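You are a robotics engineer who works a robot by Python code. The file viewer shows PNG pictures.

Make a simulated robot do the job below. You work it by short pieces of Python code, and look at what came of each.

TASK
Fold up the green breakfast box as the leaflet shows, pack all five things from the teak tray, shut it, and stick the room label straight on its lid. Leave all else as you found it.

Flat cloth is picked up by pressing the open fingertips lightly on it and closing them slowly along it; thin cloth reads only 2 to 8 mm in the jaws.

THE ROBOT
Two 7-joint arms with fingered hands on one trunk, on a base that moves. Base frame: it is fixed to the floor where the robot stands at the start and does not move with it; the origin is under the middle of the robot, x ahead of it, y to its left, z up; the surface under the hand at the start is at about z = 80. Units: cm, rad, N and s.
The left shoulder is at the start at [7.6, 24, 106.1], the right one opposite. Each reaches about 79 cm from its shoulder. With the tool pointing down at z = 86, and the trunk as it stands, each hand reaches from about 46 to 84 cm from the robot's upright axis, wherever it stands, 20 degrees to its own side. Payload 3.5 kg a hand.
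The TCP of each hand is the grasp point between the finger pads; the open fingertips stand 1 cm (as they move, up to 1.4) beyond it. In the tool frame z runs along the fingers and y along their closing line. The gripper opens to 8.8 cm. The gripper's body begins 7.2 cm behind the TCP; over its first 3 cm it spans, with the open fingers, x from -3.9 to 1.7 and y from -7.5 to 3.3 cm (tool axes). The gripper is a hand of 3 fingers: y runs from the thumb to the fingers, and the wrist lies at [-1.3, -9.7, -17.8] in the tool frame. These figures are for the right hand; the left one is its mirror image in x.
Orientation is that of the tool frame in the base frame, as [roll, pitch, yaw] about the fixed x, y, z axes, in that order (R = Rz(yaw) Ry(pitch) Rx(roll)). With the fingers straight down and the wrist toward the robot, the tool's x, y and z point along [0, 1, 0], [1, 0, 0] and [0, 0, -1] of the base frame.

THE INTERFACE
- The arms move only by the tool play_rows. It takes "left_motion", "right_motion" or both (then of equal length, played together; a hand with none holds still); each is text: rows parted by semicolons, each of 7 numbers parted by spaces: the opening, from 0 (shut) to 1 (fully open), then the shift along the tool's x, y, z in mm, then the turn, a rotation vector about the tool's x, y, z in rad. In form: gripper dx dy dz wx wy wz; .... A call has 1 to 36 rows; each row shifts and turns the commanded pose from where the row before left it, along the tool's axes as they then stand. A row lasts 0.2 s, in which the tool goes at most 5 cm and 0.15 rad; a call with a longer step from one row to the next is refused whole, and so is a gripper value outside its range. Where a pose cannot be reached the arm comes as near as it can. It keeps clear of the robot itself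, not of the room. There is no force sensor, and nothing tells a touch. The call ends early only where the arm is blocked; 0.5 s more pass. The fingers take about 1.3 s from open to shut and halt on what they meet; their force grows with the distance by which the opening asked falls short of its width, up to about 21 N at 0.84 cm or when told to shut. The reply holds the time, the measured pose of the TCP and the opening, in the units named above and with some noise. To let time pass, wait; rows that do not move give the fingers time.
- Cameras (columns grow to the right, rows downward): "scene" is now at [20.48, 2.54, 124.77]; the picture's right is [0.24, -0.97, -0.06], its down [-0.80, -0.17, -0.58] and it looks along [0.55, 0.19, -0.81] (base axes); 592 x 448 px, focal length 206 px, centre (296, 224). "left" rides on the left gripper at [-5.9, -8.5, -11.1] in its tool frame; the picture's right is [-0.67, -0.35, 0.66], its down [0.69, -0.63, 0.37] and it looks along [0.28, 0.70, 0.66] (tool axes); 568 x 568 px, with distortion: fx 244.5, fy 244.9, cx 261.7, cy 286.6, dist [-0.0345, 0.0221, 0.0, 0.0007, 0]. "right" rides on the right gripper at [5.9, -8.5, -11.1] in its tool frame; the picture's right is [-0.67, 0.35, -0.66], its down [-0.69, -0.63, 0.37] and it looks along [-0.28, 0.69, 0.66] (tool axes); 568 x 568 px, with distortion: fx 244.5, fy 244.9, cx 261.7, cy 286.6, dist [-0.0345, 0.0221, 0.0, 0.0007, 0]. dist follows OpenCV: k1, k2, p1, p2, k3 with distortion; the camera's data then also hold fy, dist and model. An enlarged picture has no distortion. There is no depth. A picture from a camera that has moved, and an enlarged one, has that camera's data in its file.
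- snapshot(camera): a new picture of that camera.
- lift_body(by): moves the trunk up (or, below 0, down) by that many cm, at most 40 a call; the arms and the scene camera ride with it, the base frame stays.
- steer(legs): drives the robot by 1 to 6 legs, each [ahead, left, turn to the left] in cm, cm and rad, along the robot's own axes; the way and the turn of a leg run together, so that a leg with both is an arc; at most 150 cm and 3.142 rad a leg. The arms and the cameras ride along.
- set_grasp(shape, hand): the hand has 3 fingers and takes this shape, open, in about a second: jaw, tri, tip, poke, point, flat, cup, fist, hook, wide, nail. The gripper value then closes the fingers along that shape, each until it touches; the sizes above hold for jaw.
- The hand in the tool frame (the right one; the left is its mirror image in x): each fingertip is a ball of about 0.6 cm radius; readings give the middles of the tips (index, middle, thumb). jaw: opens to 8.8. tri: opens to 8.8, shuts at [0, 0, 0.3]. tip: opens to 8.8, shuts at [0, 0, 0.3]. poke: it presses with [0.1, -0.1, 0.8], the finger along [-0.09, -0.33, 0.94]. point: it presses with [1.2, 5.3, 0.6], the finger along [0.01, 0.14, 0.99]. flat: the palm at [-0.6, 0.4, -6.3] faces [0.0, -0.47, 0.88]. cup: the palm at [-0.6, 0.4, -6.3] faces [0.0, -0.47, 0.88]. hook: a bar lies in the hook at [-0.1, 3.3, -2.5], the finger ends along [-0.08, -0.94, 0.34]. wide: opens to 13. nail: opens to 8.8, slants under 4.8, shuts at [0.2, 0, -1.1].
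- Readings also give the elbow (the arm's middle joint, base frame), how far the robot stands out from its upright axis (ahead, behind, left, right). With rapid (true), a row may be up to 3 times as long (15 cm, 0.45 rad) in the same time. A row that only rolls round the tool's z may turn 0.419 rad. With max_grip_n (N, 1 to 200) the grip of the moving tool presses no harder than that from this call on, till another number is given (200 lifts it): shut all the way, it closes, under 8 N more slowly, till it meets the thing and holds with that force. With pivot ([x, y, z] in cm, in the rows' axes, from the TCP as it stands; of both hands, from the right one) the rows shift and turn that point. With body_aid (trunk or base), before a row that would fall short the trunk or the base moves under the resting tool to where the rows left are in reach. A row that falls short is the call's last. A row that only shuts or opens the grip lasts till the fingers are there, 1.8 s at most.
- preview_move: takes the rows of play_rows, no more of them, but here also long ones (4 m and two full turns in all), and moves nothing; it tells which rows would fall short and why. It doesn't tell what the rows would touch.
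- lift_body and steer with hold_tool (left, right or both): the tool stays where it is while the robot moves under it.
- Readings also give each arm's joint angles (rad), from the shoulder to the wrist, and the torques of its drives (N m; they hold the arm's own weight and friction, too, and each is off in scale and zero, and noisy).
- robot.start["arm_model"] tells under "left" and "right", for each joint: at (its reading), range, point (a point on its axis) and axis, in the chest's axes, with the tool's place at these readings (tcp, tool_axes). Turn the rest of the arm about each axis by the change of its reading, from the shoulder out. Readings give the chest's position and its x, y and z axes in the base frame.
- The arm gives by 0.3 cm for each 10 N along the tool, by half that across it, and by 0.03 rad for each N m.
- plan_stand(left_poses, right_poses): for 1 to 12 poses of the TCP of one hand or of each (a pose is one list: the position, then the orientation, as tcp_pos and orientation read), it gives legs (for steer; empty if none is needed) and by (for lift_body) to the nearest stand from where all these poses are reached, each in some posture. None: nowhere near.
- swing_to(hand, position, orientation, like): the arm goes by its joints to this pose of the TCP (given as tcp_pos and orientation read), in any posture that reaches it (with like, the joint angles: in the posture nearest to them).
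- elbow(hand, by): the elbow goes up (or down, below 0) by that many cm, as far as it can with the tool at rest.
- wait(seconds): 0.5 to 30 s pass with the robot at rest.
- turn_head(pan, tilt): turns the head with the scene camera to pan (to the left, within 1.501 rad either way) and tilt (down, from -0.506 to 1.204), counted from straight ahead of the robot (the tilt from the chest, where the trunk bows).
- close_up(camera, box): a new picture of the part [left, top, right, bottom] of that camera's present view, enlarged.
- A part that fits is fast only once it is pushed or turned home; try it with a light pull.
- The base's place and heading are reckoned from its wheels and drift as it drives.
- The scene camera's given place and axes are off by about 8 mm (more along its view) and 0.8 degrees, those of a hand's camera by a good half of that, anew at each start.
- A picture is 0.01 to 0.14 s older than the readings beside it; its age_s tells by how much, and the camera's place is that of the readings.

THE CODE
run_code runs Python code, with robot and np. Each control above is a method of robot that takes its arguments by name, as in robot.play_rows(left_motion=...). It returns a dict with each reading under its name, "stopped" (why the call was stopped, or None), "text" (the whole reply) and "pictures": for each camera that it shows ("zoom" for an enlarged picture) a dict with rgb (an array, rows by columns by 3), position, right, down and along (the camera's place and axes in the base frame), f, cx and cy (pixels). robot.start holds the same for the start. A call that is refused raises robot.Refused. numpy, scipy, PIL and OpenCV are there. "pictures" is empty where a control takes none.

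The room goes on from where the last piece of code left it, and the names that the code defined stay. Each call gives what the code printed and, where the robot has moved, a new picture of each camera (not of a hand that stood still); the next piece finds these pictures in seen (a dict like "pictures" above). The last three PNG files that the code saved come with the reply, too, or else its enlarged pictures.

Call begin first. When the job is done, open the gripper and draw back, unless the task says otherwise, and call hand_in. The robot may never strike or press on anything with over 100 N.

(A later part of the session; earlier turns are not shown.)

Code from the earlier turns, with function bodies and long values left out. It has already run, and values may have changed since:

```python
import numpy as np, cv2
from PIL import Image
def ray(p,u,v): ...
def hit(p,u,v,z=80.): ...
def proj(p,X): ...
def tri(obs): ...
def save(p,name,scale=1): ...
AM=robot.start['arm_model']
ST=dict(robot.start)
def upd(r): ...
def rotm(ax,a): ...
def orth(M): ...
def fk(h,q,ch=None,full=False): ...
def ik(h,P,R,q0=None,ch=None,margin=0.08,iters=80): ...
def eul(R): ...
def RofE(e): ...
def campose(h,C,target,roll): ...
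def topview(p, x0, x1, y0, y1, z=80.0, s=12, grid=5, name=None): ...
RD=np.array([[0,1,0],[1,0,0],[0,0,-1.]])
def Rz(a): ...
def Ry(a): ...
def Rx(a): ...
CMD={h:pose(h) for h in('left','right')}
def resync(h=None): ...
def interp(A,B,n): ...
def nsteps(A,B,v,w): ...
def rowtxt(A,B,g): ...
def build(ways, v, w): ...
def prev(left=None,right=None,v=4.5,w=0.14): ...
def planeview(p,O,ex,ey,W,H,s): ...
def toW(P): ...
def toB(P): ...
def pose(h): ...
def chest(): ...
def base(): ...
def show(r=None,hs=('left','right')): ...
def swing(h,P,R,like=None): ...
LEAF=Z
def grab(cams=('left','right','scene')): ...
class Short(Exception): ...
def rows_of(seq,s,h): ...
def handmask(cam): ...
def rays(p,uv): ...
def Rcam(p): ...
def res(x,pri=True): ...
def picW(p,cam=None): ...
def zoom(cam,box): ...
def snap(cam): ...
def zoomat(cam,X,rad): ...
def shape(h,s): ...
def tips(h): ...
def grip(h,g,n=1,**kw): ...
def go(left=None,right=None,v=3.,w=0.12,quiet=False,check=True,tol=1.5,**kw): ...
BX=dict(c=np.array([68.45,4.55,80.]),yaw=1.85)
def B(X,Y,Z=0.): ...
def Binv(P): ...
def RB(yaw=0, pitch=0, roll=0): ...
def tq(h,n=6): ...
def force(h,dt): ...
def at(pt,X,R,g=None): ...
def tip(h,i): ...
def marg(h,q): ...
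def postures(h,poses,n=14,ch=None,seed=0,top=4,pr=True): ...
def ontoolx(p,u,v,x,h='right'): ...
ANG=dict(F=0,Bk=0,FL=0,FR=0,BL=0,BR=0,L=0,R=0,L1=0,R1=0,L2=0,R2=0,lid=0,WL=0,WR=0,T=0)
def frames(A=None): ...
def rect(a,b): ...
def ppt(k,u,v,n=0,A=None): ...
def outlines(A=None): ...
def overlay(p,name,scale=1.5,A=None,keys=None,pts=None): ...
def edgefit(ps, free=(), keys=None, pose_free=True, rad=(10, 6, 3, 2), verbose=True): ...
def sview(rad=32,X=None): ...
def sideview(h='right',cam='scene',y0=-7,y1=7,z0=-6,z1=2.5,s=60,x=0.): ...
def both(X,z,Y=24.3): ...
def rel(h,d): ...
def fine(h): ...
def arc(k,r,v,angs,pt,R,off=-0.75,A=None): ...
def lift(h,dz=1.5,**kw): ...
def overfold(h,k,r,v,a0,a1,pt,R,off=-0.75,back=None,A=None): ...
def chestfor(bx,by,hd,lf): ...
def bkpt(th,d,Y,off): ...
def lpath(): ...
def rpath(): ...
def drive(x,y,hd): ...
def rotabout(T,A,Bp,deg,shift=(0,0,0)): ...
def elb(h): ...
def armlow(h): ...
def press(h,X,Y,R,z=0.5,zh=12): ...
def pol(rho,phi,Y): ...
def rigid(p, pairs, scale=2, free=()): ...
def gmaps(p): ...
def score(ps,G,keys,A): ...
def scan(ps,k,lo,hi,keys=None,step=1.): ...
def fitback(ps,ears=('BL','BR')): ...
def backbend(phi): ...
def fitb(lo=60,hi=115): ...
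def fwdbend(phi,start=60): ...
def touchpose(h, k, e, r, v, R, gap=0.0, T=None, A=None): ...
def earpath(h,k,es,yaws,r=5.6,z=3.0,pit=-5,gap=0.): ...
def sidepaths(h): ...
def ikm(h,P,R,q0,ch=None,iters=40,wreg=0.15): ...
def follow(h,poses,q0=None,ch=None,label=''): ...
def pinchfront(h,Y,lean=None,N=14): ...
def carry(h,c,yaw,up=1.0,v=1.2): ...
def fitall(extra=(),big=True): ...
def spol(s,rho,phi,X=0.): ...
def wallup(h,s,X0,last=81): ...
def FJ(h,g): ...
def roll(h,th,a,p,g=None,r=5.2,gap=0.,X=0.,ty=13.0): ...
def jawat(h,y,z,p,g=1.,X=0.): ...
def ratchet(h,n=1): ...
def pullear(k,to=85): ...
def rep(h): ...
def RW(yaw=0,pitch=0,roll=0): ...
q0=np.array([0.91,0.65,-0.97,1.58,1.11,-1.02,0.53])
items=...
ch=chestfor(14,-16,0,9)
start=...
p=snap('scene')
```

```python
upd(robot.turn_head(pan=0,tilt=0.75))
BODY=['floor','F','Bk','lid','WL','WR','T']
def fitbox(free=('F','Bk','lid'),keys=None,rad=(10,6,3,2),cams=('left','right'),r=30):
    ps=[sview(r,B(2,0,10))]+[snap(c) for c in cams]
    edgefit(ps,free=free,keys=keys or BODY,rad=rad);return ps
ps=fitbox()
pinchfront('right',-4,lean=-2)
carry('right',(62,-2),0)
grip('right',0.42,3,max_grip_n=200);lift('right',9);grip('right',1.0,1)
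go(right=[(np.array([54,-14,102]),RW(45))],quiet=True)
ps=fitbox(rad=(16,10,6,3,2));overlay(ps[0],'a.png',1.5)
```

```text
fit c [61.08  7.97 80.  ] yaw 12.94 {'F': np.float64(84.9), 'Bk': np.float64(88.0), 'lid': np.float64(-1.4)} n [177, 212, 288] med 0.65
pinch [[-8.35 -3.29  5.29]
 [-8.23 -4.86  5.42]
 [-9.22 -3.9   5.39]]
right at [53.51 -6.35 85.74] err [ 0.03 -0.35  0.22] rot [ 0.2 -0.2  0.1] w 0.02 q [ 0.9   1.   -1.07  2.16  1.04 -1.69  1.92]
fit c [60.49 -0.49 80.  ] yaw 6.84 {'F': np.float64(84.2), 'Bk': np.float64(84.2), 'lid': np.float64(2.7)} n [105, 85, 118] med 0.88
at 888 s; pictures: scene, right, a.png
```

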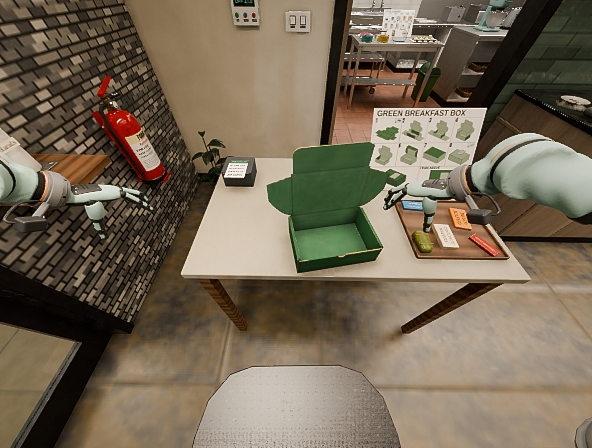

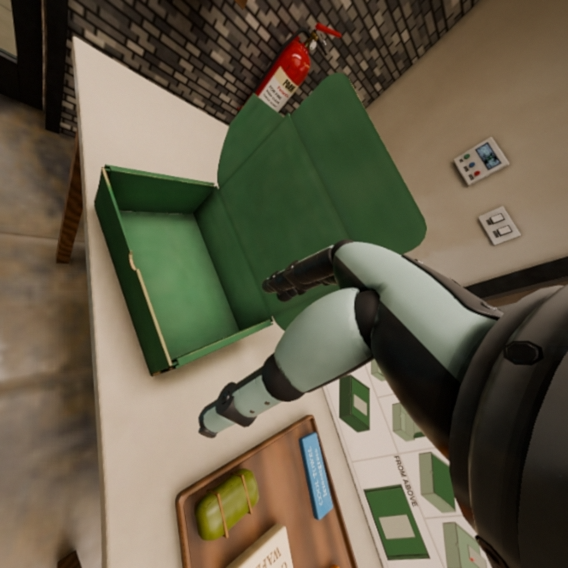

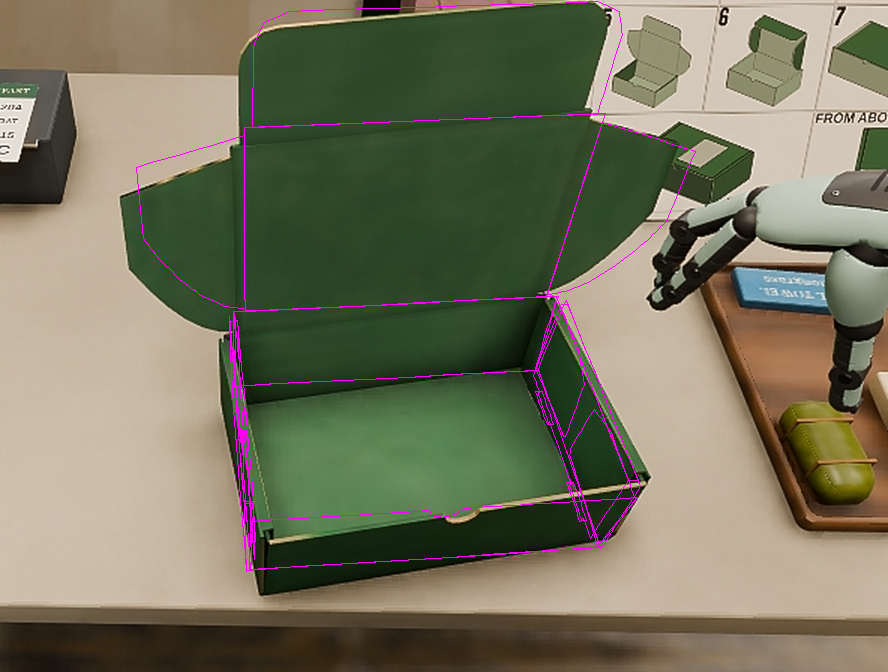

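```python
def findbox(ps,dx=3,dyaw=14,keys=None):
    G=[gmaps(p) for p in ps];keys=keys or BODY
    c0=BX['c'].copy();y0=BX['yaw'];best=(-1,None)
    for step,sy,n,ny in((0.75,3.5,int(dx/0.75),int(dyaw/3.5)),(0.3,1.2,2,2)):
        for a in range(-n,n+1):
            for b in range(-n,n+1):
                for c in range(-ny,ny+1):
                    BX['c']=c0+[a*step,b*step,0];BX['yaw']=y0+c*sy
                    s=score(ps,G,keys,{})
                    if s>best[0]: best=(s,BX['c'].copy(),BX['yaw'])
        c0,y0=best[1],best[2]
    BX['c'],BX['yaw']=c0,y0;print('found',c0,y0,best[0])
ANG.update(F=86,Bk=87.5,lid=-1.4)
BX['c']=np.array([59.7,-0.3,80]);BX['yaw']=12.5
ps=fitbox(rad=(10,6,3,2));overlay(ps[0],'a.png',1.5)
```

```text
fit c [59.97 -0.41 80.  ] yaw 12.22 {'F': np.float64(85.4), 'Bk': np.float64(87.4), 'lid': np.float64(-0.2)} n [264, 172, 263] med 0.73
at 891 s; pictures: a.png
```

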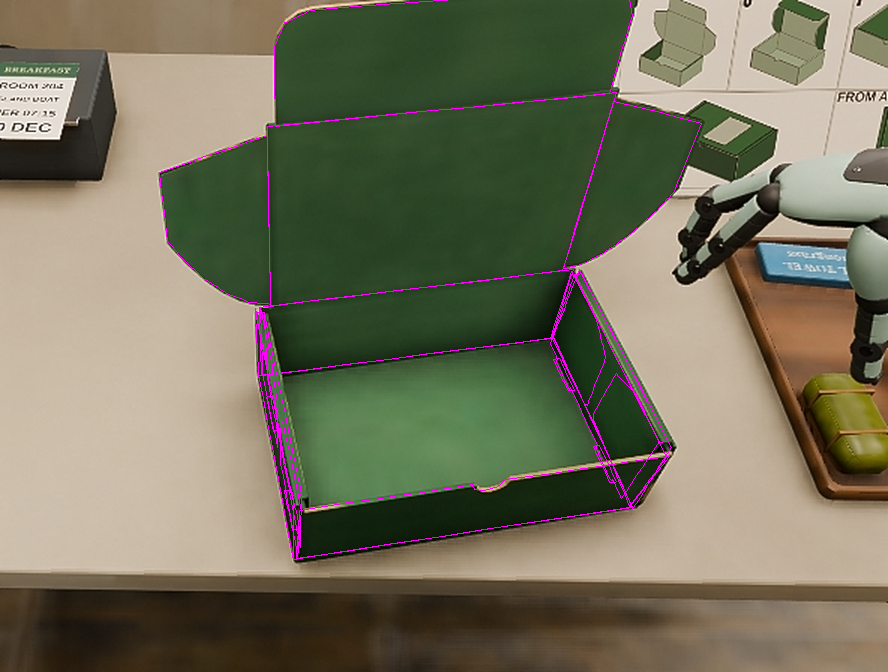

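```python
go(right=[(B(-9,0,16),RB(15))],quiet=True)
pinchfront('right',8,lean=-3,N=18)
carry('right',(63,-2),-1,up=0.3)
grip('right',0.42,3,max_grip_n=200);lift('right',9);grip('right',1.0,1)
go(right=[(np.array([52,-2,102]),RW(30)),(np.array([54,-20,104]),RW(45))],quiet=True)
Sz=sview(30,B(2,0,10));findbox([Sz],dx=2.3,dyaw=11)
ps=fitbox(rad=(6,3,2));overlay(ps[0],'a.png',1.5)
```

```text
pinch [[-7.82  7.89  5.2 ]
 [-7.8   6.84  5.2 ]
 [-8.78  7.81  5.37]]
right at [54.83  6.17 85.4 ] err [ 0.16  0.02 -0.12] rot [-0.2 -0.2  0.2] w 0.02 q [ 1.09  0.6  -1.19  1.9   1.13 -1.91  2.12]
found [62.7  -1.55 80.  ] 0.19999999999999996 25.944852345826348
fit c [62.89 -1.76 80.  ] yaw 0.69 {'F': np.float64(85.9), 'Bk': np.float64(86.6), 'lid': np.float64(-0.3)} n [308, 172, 230] med 0.67
at 919 s; pictures: scene, right, a.png
```

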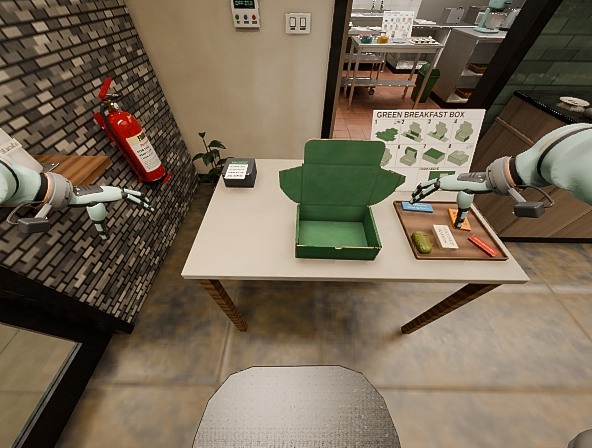

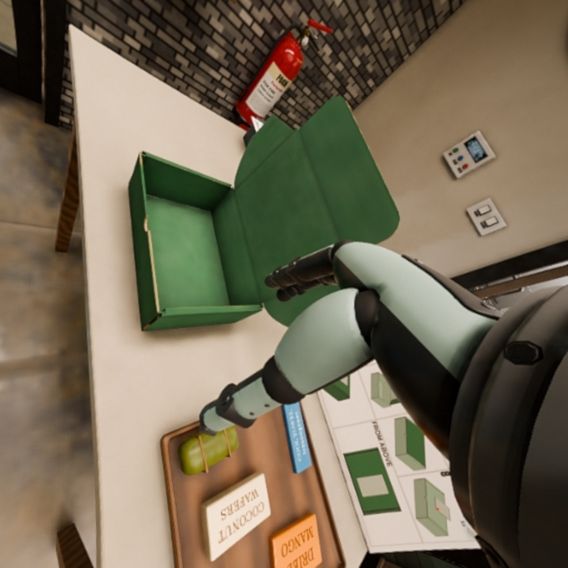

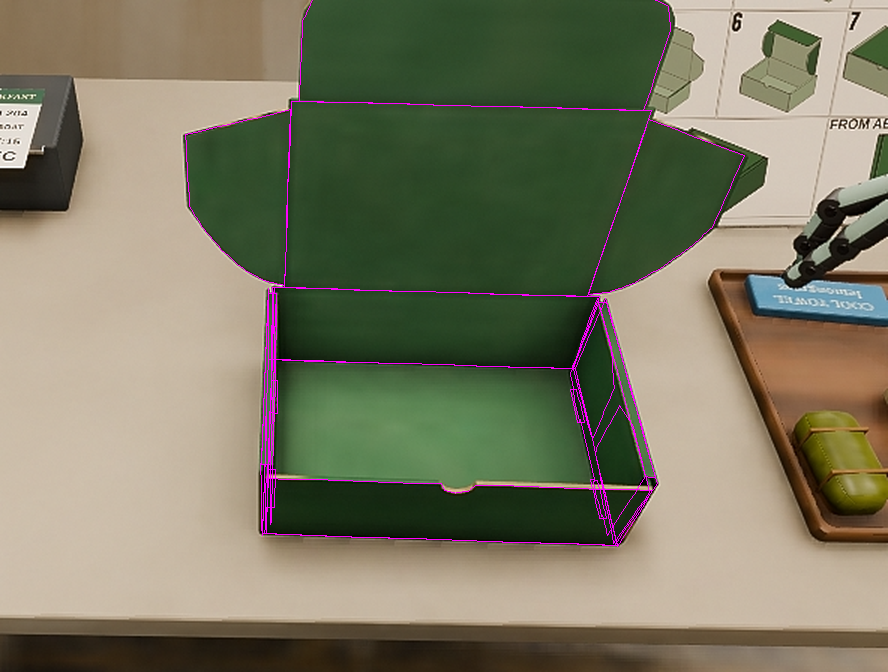

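```python
go(left=[(np.array([47,54,102]),RW(-30))],quiet=True)
drive(14,-14,0)
Sz=sview(30,B(2,0,10));findbox([Sz],dx=2.3,dyaw=4)
ps=fitbox(rad=(6,3,2))
go(right=[(np.array([66,-36,103]),RW(80,-12))])
pr=snap('right');topview(pr,52,88,-62,-22,z=82,s=20,name='a.png')
```

```text
clock 925.4 base [14.19, -14.43, -0.002] chest [ 14.99 -14.35 116.9 ] [ 0.12 -0.    0.99]
found [62.89 -2.06 80.  ] 0.6900789905098251 26.68075538329838
fit c [63.27 -1.86 80.  ] yaw 1.00 {'F': np.float64(85.3), 'Bk': np.float64(87.5), 'lid': np.float64(-1.3)} n [226, 315, 309] med 0.78
right at [ 66.02 -36.2  102.95] err [ 0.02 -0.2  -0.05] rot [-0.  -0.2 -0.1] w 8.29 q [ 1.18  1.   -0.64  1.56  2.27 -1.92 -0.03]
at 932 s; pictures: scene, right, left, a.png
```

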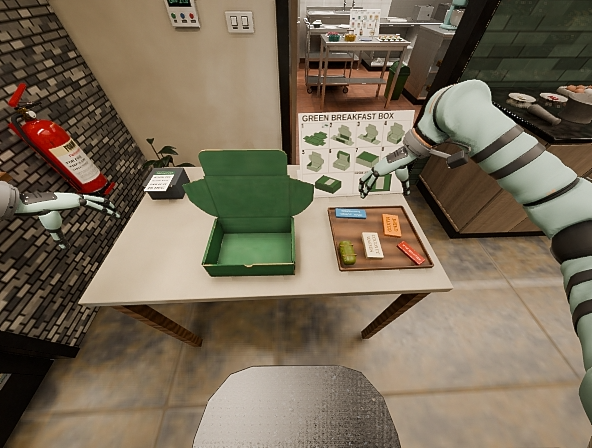

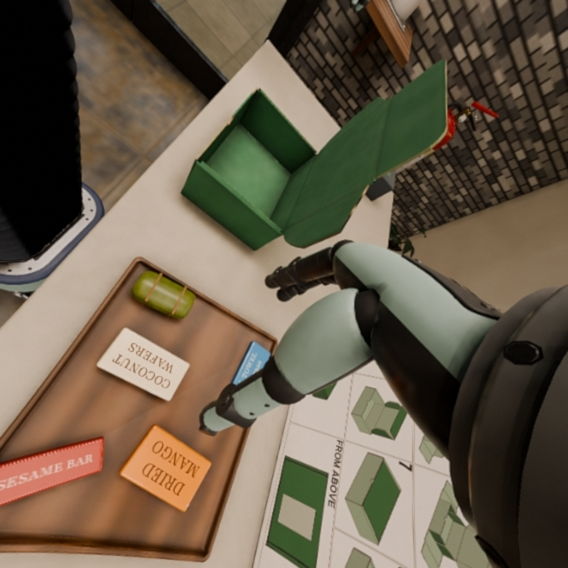

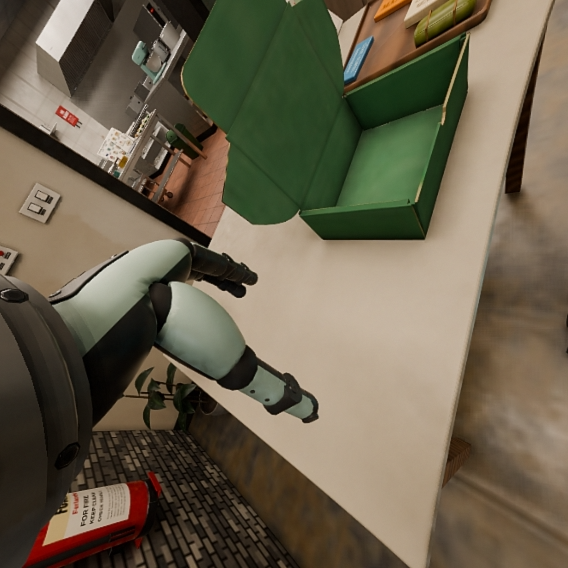

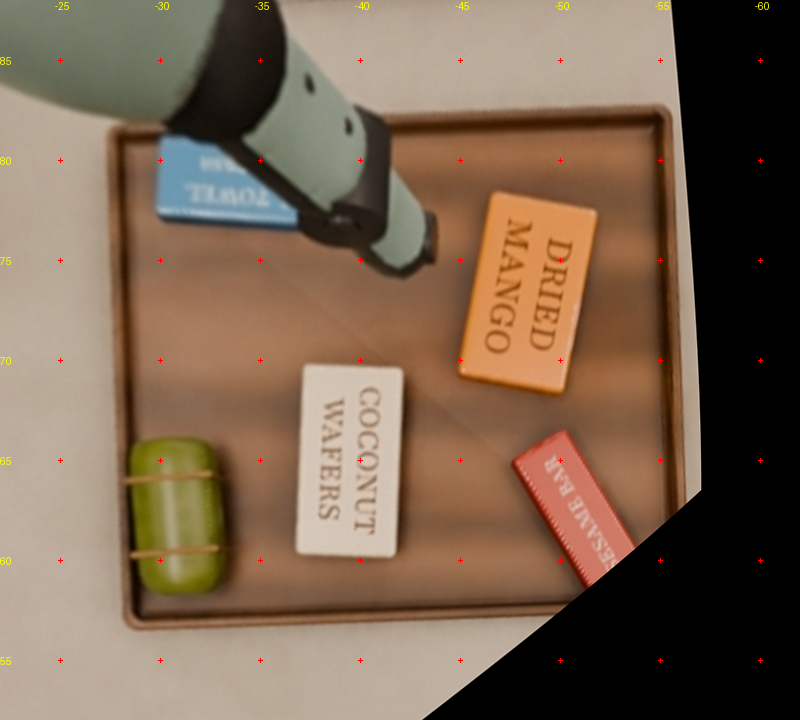

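```python
Zt=zoomat('scene',np.array([69,-41,81.]),17)
topview(Zt,52,88,-62,-22,z=82,s=20,name='a.png')
go(right=[(np.array([80,-33,110]),RW(60,-25))],quiet=True) if False else None
go(right=[(np.array([72,-38,103]),RW(62,-22))])
pr2=snap('right');topview(pr2,52,88,-62,-22,z=82,s=20,name='b.png')
print(Zt['position'],pr['position'],pr2['position'])
```

```text
right at [ 71.99 -38.19 102.98] err [-0.01 -0.19 -0.02] rot [-0.1 -0.  -0.1] w 8.29 q [ 1.37  0.89 -0.81  1.23  2.15 -1.98  0.15]
[ 27.99 -14.   136.96] [ 59.24 -41.1  115.57] [ 65.2  -38.66 116.38]
at 937 s; pictures: scene, right, a.png, b.png
```

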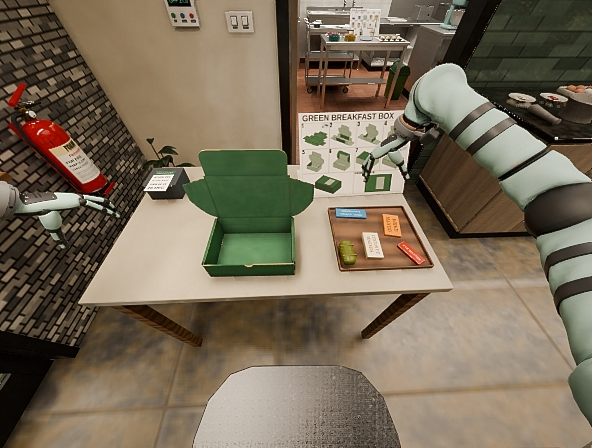

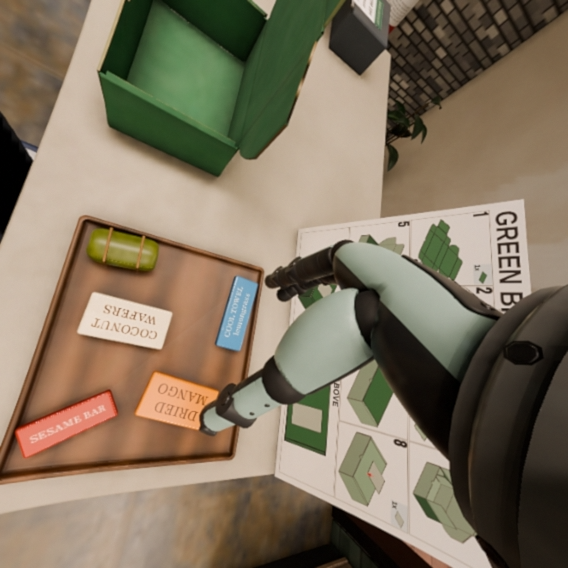

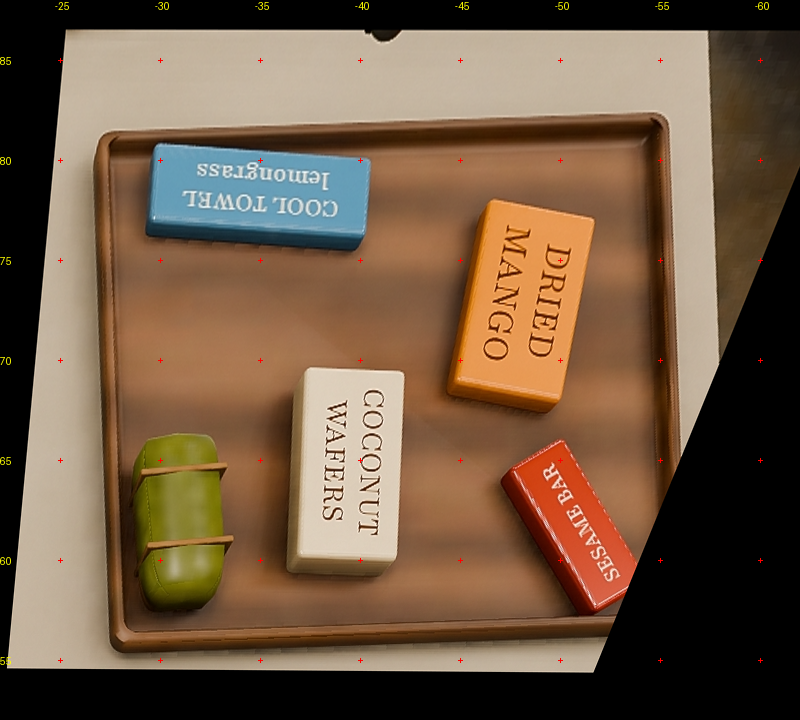

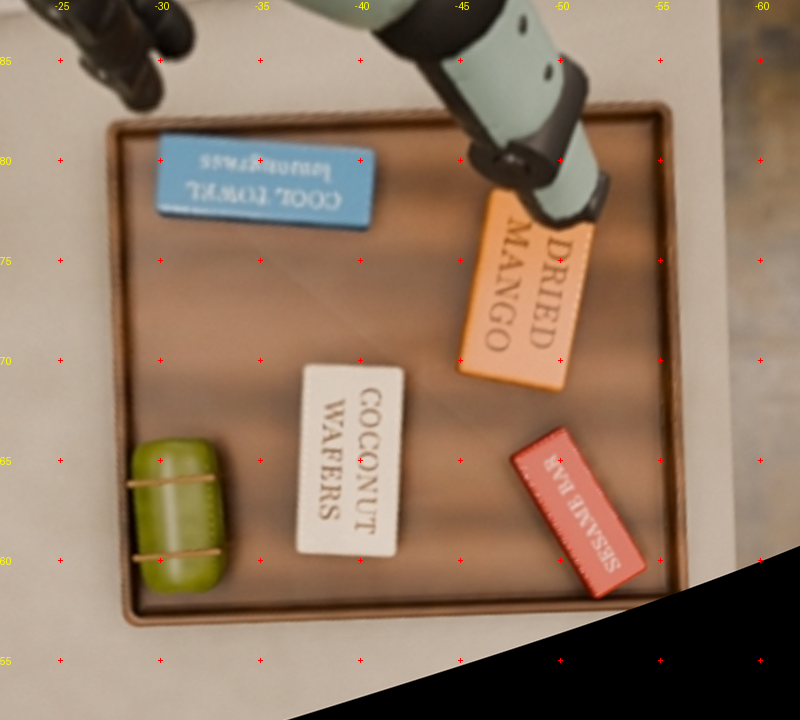

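```python
R=RW(88,0)
go(right=[(np.array([73.3,-36.5,92]),R),(np.array([73.3,-36.5,84]),R)],quiet=True);fine('right')
for z in(82.6,82.2,81.9,81.6,81.3):
    go(right=[(np.array([73.3,-36.5,z]),R)],v=0.6,quiet=True);t=tips('right');print(z,pose('right')[0].round(2),t[:,2].round(2))
    if pose('right')[0][2]-z>0.3: break
pr3=snap('right')
lift('right',5)
```

```text
82.6 [ 73.33 -36.64  82.51] [82.29 82.08 82.43]
82.2 [ 73.4  -36.59  82.07] [81.84 81.63 82.  ]
81.9 [ 73.33 -36.7   81.77] [81.54 81.33 81.7 ]
81.6 [ 73.3  -36.54  81.61] [81.39 81.19 81.53]
81.3 [ 73.37 -36.61  81.58] [81.39 81.34 81.47]
at 949 s; pictures: scene, right
```

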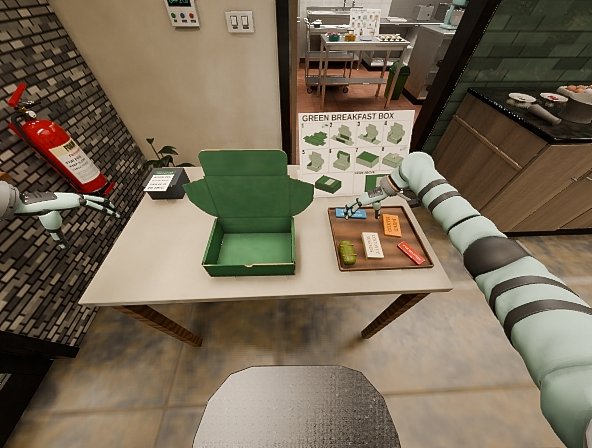

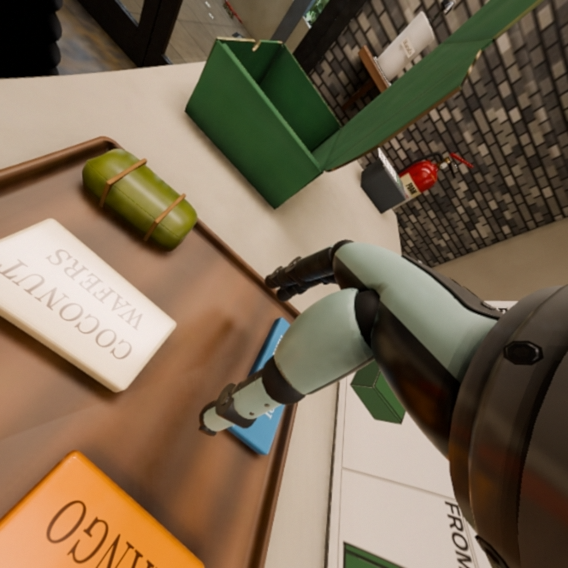

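```python
pl=snap('right')
def tv(p,u,v,z=82): 
    X=np.array([88-v/20,-22-u/20,z]);a,b=proj(p,X)[0];return (p,a,b)
for n,(a,b,c) in {'wafer FL':((50,218),(296,554),(296,554)),'wafer BL':((176,322),(304,365),(304,365)),'wafer BR':((119,392),(404,367),(404,367)),'mango FL':((76,451),(459,375),(458,373))}.items():
    print(n,tri([(pl,*a),tv(pr,*b),tv(pr2,*c)]))
print('towel FR',tri([(pl,259,452),tv(pr2,370,227)]))
topview(pl,52,88,-62,-22,z=82.5,s=20,name='a.png')
topview(pr2,52,88,-62,-22,z=82.5,s=20,name='b.png')
```

```text
wafer FL (array([ 60.3 , -36.77,  81.74]), [0.04260773196256152, 0.004650254246653218, 0.04604419071430871])
wafer BL (array([ 69.69, -37.21,  82.15]), [0.04229393436887225, 0.009541716319630793, 0.03519507020723588])
wafer BR (array([ 69.57, -42.2 ,  82.11]), [0.11258869856475127, 0.04541666680539128, 0.06769565527713255])
mango FL (array([ 69.52, -45.01,  81.28]), [0.14447648352549589, 0.05917538751492936, 0.0861232171555947])
towel FR (array([ 76.04, -41.1 ,  85.54]), [0.9431817373699517, 0.9431817373699534])
at 951 s; pictures: a.png, b.png
```

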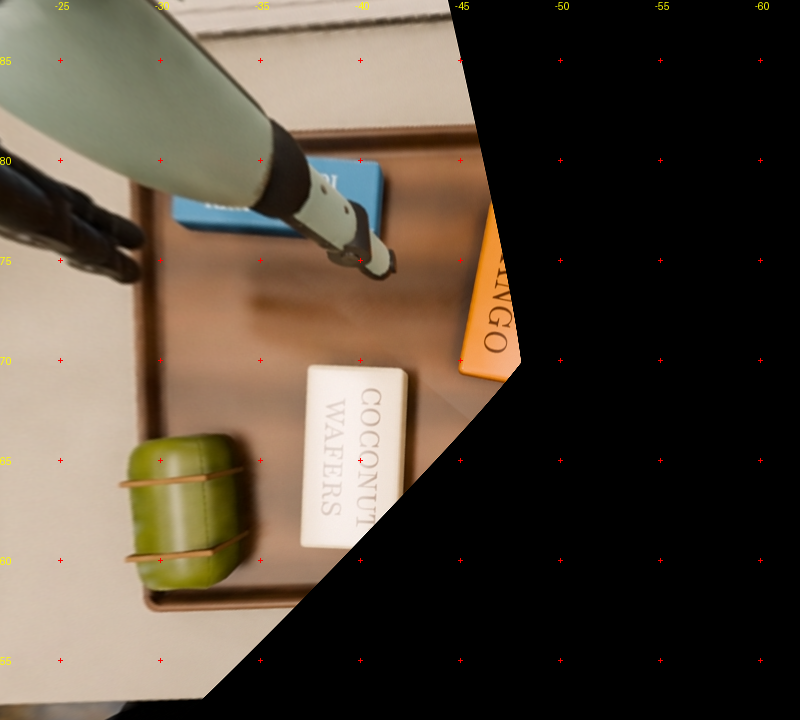

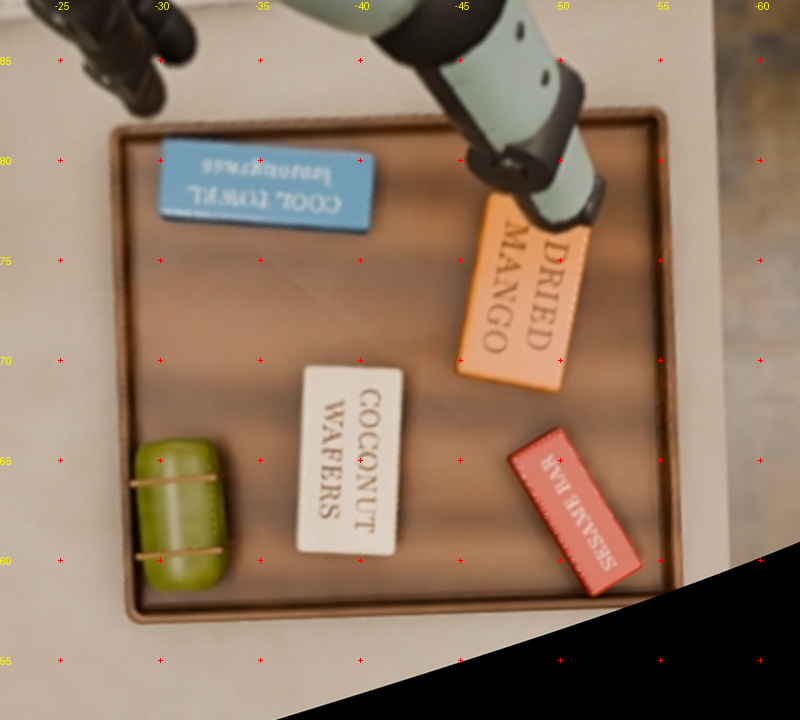

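```python
def over(c,yaw,w,z,roll=-7,extra=1.7,h='right'):
    R=RW(yaw,0,roll);g=min(1,(w+extra)/8.8)
    go(**{h:[(np.r_[CMD[h][0][:2],max(CMD[h][0][2],88)],CMD[h][1]),(np.r_[c,88],R,g),(np.r_[c,z+3.2],R)]},quiet=True);fine(h)
    go(**{h:[(np.r_[c,z],R)]},v=0.9,quiet=True);print('tips',tips(h).round(2).tolist(),ST[h+'_gripper_width'])
over((62.3,-30.95),92.5,4.5,82.55,extra=2.0)
zoomat('right',np.array([62.3,-30.95,82]),7);zoomat('scene',np.array([62.3,-30.95,82]),9)
```

```text
tips [[61.67, -26.91, 82.46], [63.1, -26.83, 82.6], [62.49, -34.63, 82.63]] 6.4
at 958 s; pictures: scene, right, 1229_zoom.png, 1231_zoom.png
```

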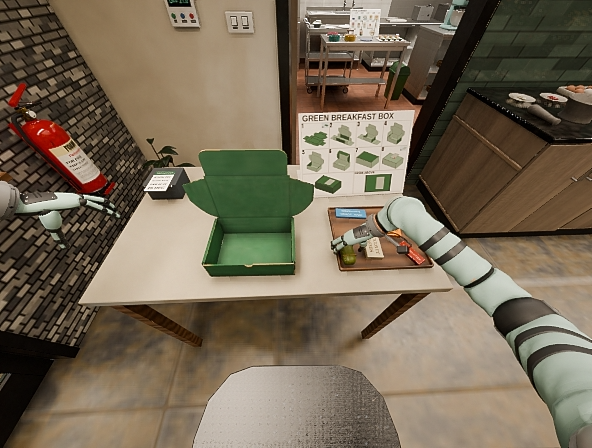

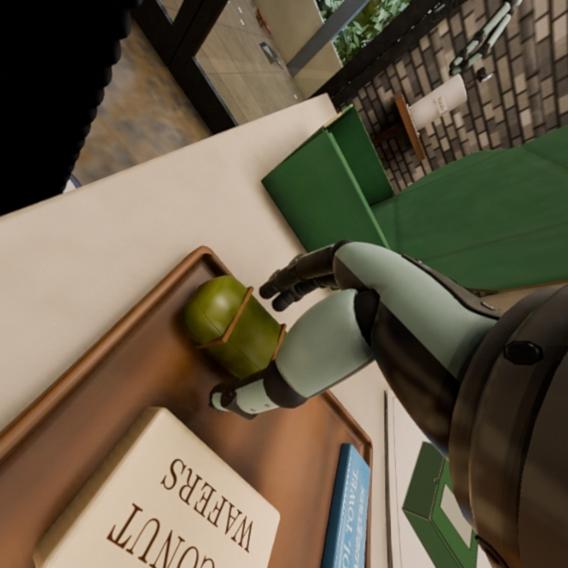

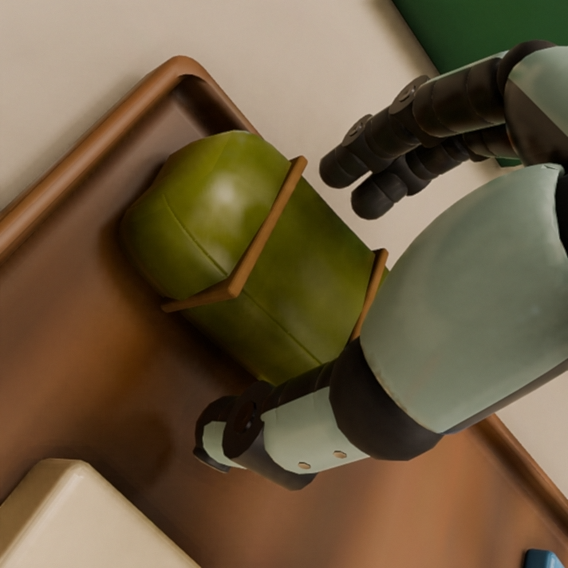

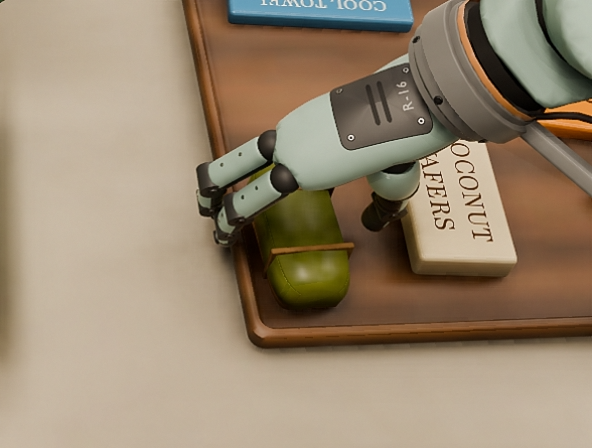

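```python
lift('right',-0.25,v=0.5)
grip('right',0,2,max_grip_n=8);print(ST['right_gripper_width'],tips('right').round(2).tolist(),pose('right')[0])
PZ=pose('right')[0][2]
lift('right',1.5,v=0.7);lift('right',4,v=2);print(ST['right_gripper_width'])
zoomat('right',pose('right')[0],7);zoomat('scene',pose('right')[0],9)
```

```text
3.62 [[61.78, -27.98, 82.38], [63.27, -28.09, 82.56], [62.36, -32.76, 82.54]] [ 62.39 -30.64  82.73]
3.37
at 966 s; pictures: scene, right, 1241_zoom.png, 1243_zoom.png
```

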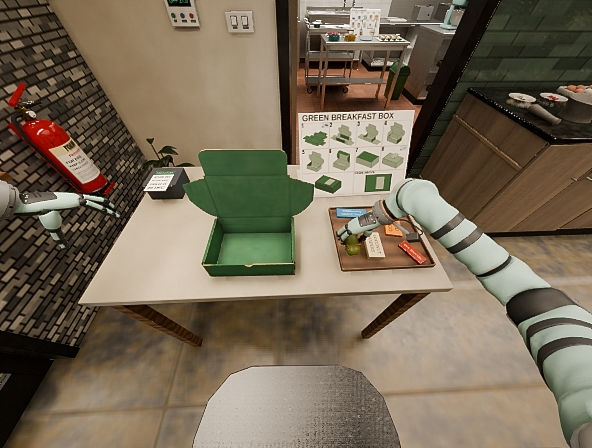

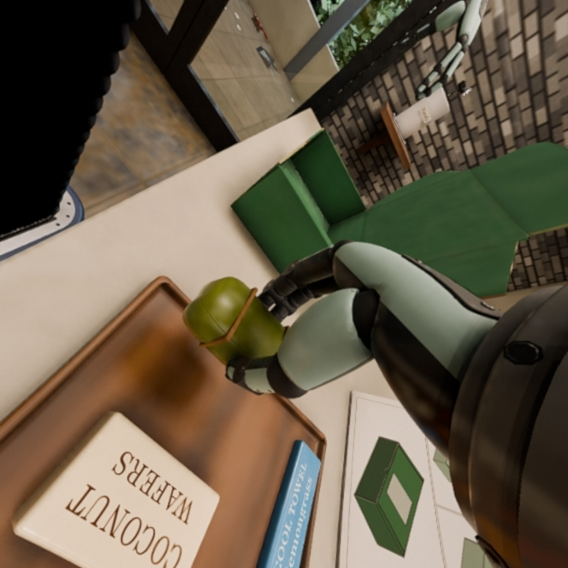

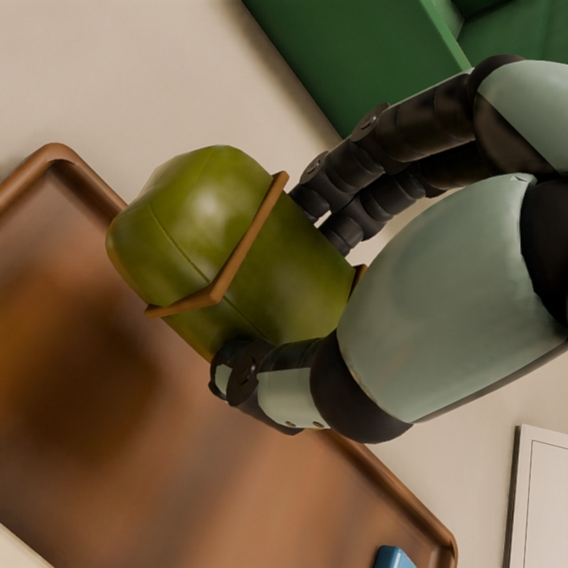

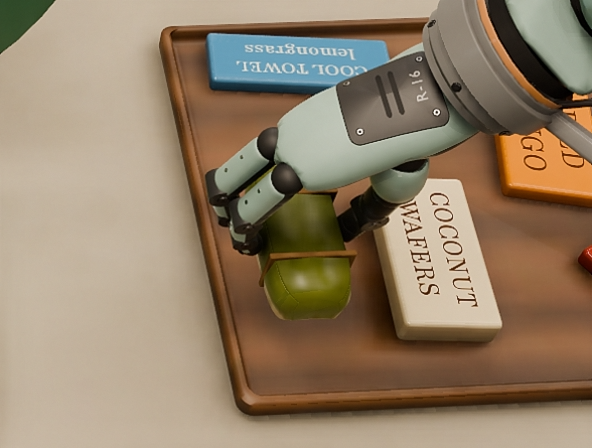

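```python
def put(X,Y,z,yaw=90,roll=-7,zc=13.5,h='right'):
    R=RB(yaw,0,roll);P,R0=CMD[h]
    go(**{h:[(np.r_[P[:2],80+zc],R0),(B(0,-22,zc),R),(B(0,Y,zc),R),(B(X,Y,9.5),R)]},v=2.5,quiet=True);fine(h)
    go(**{h:[(B(X,Y,z+1.5),R)]},v=1.5,quiet=True);go(**{h:[(B(X,Y,z),R)]},v=0.5,quiet=True);rep(h)
def letgo(h='right',extra=0.8):
    grip(h,(ST[h+'_gripper_width']+extra)/8.8,3);rep(h)
    lift(h,2,v=0.8);P,R=CMD[h];Q=Binv(P)
    go(**{h:[(B(min(Q[0],0),Q[1],14),R)]},v=2.5,quiet=True)
put(2.6,6.4,2.45)
zoomat('right',pose('right')[0],9);zoomat('scene',pose('right')[0],12)
```

```text
3.5 [[2.16, 8.62, 1.97], [3.64, 8.51, 2.17], [2.51, 3.99, 2.2]] [ 0.04 -0.18 -0.06]
at 978 s; pictures: scene, right, 1254_zoom.png, 1256_zoom.png
```

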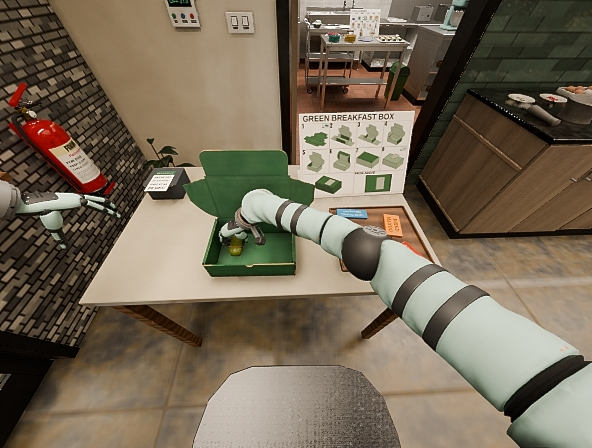

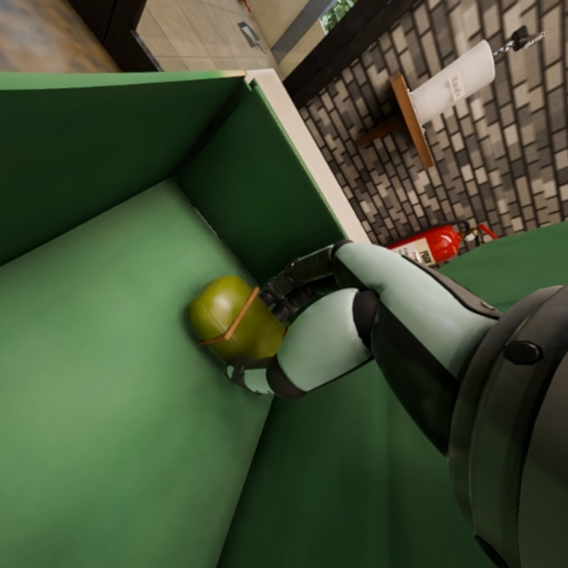

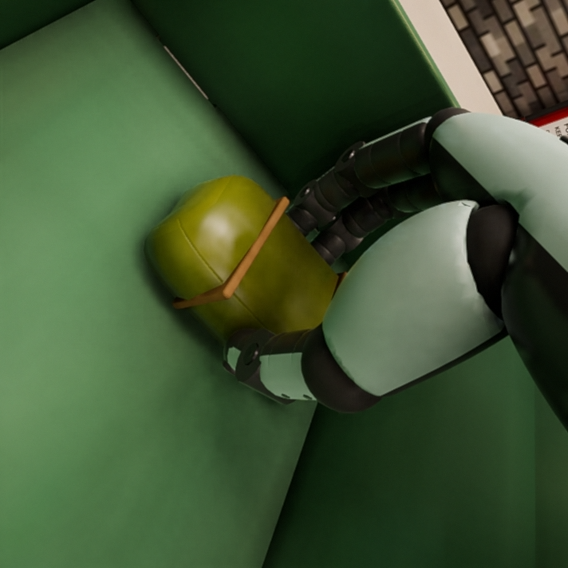

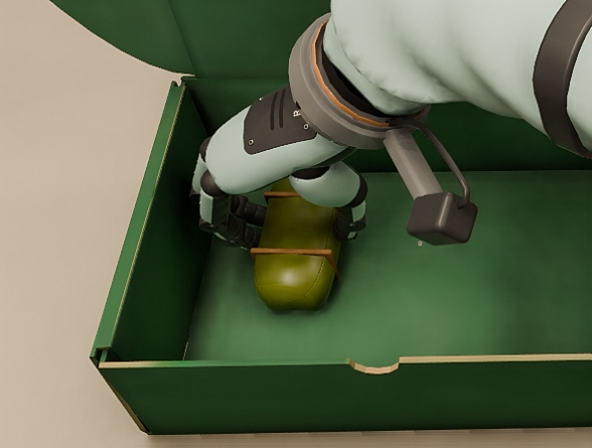

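```python
lift('right',-0.15,v=0.5)
letgo(extra=1.0)
Z=zoomat('right',B(2,5,1),10)
go(right=[(B(-1,-22,14),RB(70,0,-5)),(np.array([72,-35,92]),RW(10,0,0))],quiet=True)
R=RW(-4.3,0,0);ex=Rz(-4.3)@np.array([1.,0,0]);tc=np.array([79.05,-35.6,0])
g=0.72;hw=0.55+4.4*g
c=tc+ex*(1.98+0.75-hw)
go(right=[(c+[0,0,88],R,g),(c+[0,0,84],R)],quiet=True);fine('right');print(tips('right'))
zoomat('right',np.array([80.5,-35.5,81.5]),6)
```

```text
4.45 [[2.13, 8.98, 1.61], [3.56, 8.97, 1.91], [2.62, 3.29, 2.0]] [ 0.01 -0.22 -0.13]
[[ 81.83 -35.28  83.63]
 [ 81.84 -36.62  83.62]
 [ 74.26 -35.17  83.74]]
at 994 s; pictures: scene, right, 1266_zoom.png, 1274_zoom.png
```

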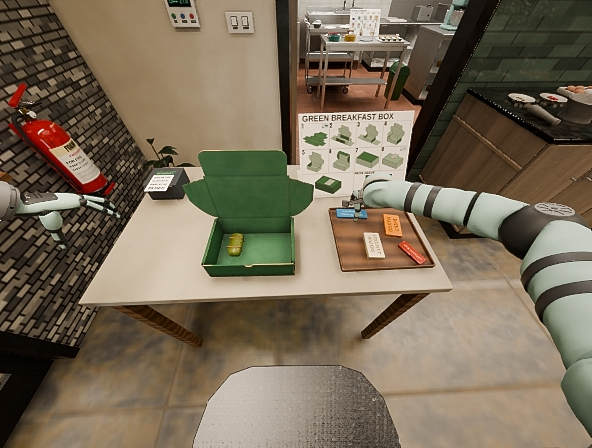

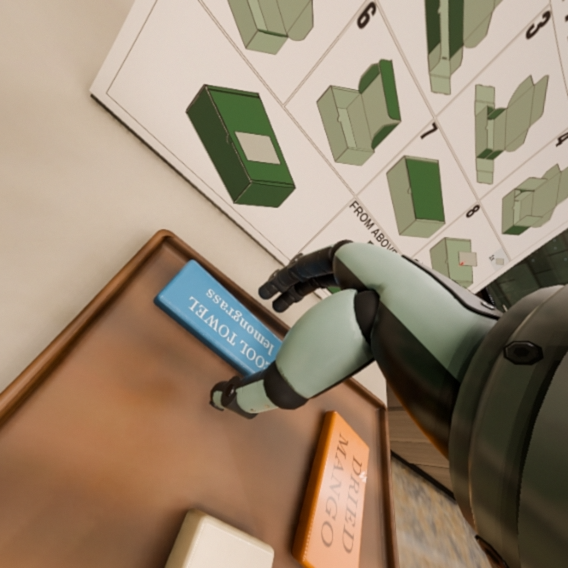

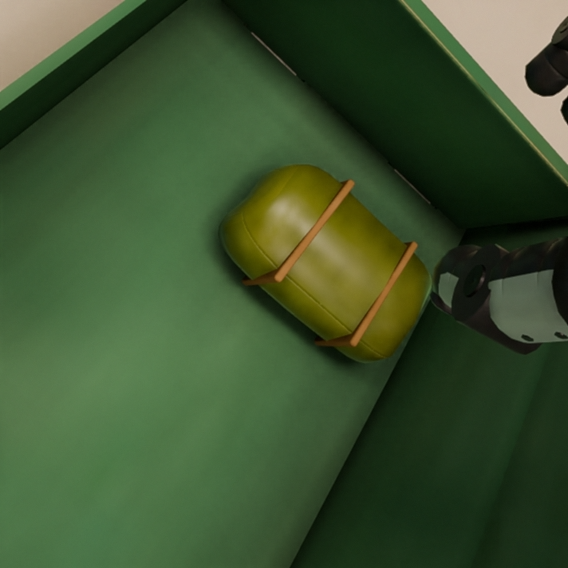

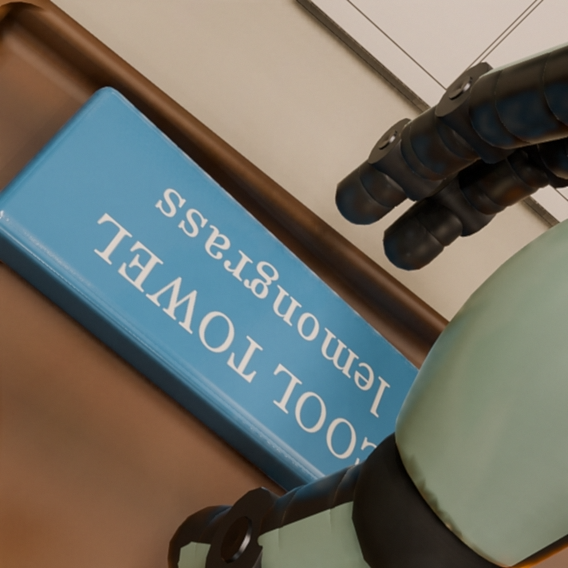

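```python
pl=snap('right');Zl=zoomat('right',np.array([80.,-33.5,81.5]),7)
print(tri([(pl,192,259),tv(pr2,160,134)]),tri([(pl,156,297),tv(pr2,157,213)]))
print('rim corner',tri([(pl,165,231),tv(pr2,113,124)]))
I1=topview(Zl,73,85,-42,-26,z=81.8,s=40,grid=1);I2=topview(pr2,73,85,-42,-26,z=81.8,s=40,grid=1)
I=Image.new('RGB',(1280,480));I.paste(I1,(0,0));I.paste(I2,(640,0));I.save('a.png')
```

```text
(array([ 81.32, -30.01,  81.81]), [0.08054056077996362, 0.08054056077996449]) (array([ 77.41, -29.81,  81.84]), [0.003298112987662566, 0.0032981129876740733])
rim corner (array([ 82.09, -27.49,  81.27]), [0.08563831960851626, 0.08563831960850926])
at 996 s; pictures: a.png
```

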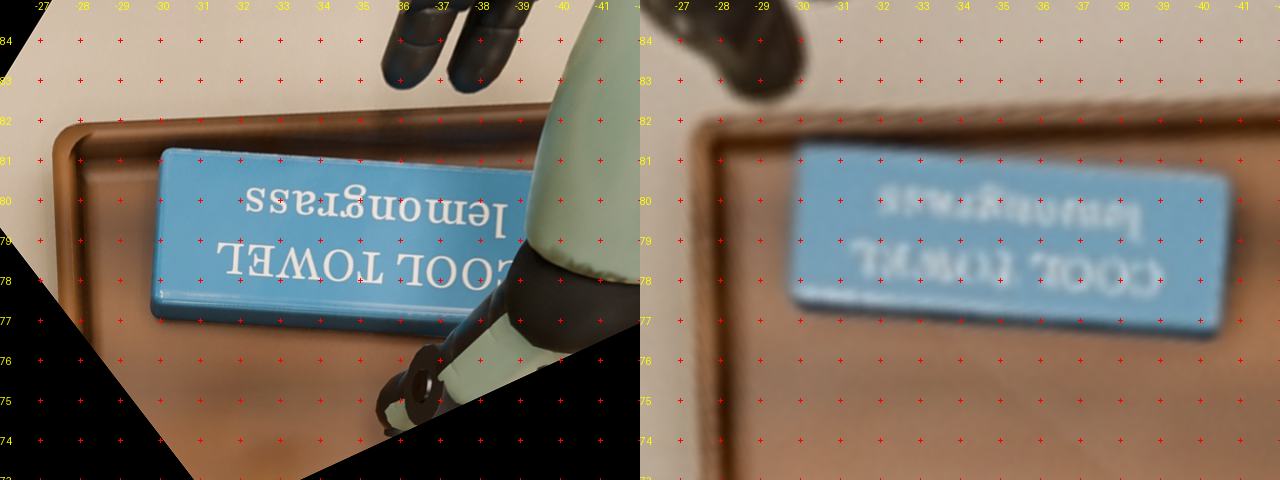

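```python
t=tips('right');dx=81.55-t[:2,0].mean();P,R=CMD['right'];P=P+[dx,0.3,0]
go(right=[(P,R)],quiet=True)
go(right=[(np.r_[P[:2],82.15],R)],v=0.6,quiet=True);print(tips('right').round(2).tolist(),pose('right')[0])
go(right=[(np.r_[P[:2],82.05]-ex*0.7,R),(np.r_[P[:2],81.85]-ex*2.0,R)],v=0.4,quiet=True);print(tips('right').round(2).tolist(),pose('right')[0])
Zl=zoomat('right',np.array([78.,-34.5,81.5]),8)
topview(Zl,70,85,-42,-26,z=81.8,s=40,grid=1,name='a.png');Zs=zoomat('scene',np.array([78.,-35,81.5]),10);topview(Zs,70,85,-44,-26,z=81.8,s=40,grid=1,name='b.png')
```

```text
[[81.42, -35.03, 81.76], [81.43, -36.36, 81.75], [73.85, -34.91, 81.87]] [ 77.68 -35.19  82.06]
[[79.62, -34.98, 81.42], [79.63, -36.32, 81.41], [71.95, -34.89, 81.58]] [ 75.88 -35.15  81.71]
at 1003 s; pictures: scene, right, a.png, b.png
```

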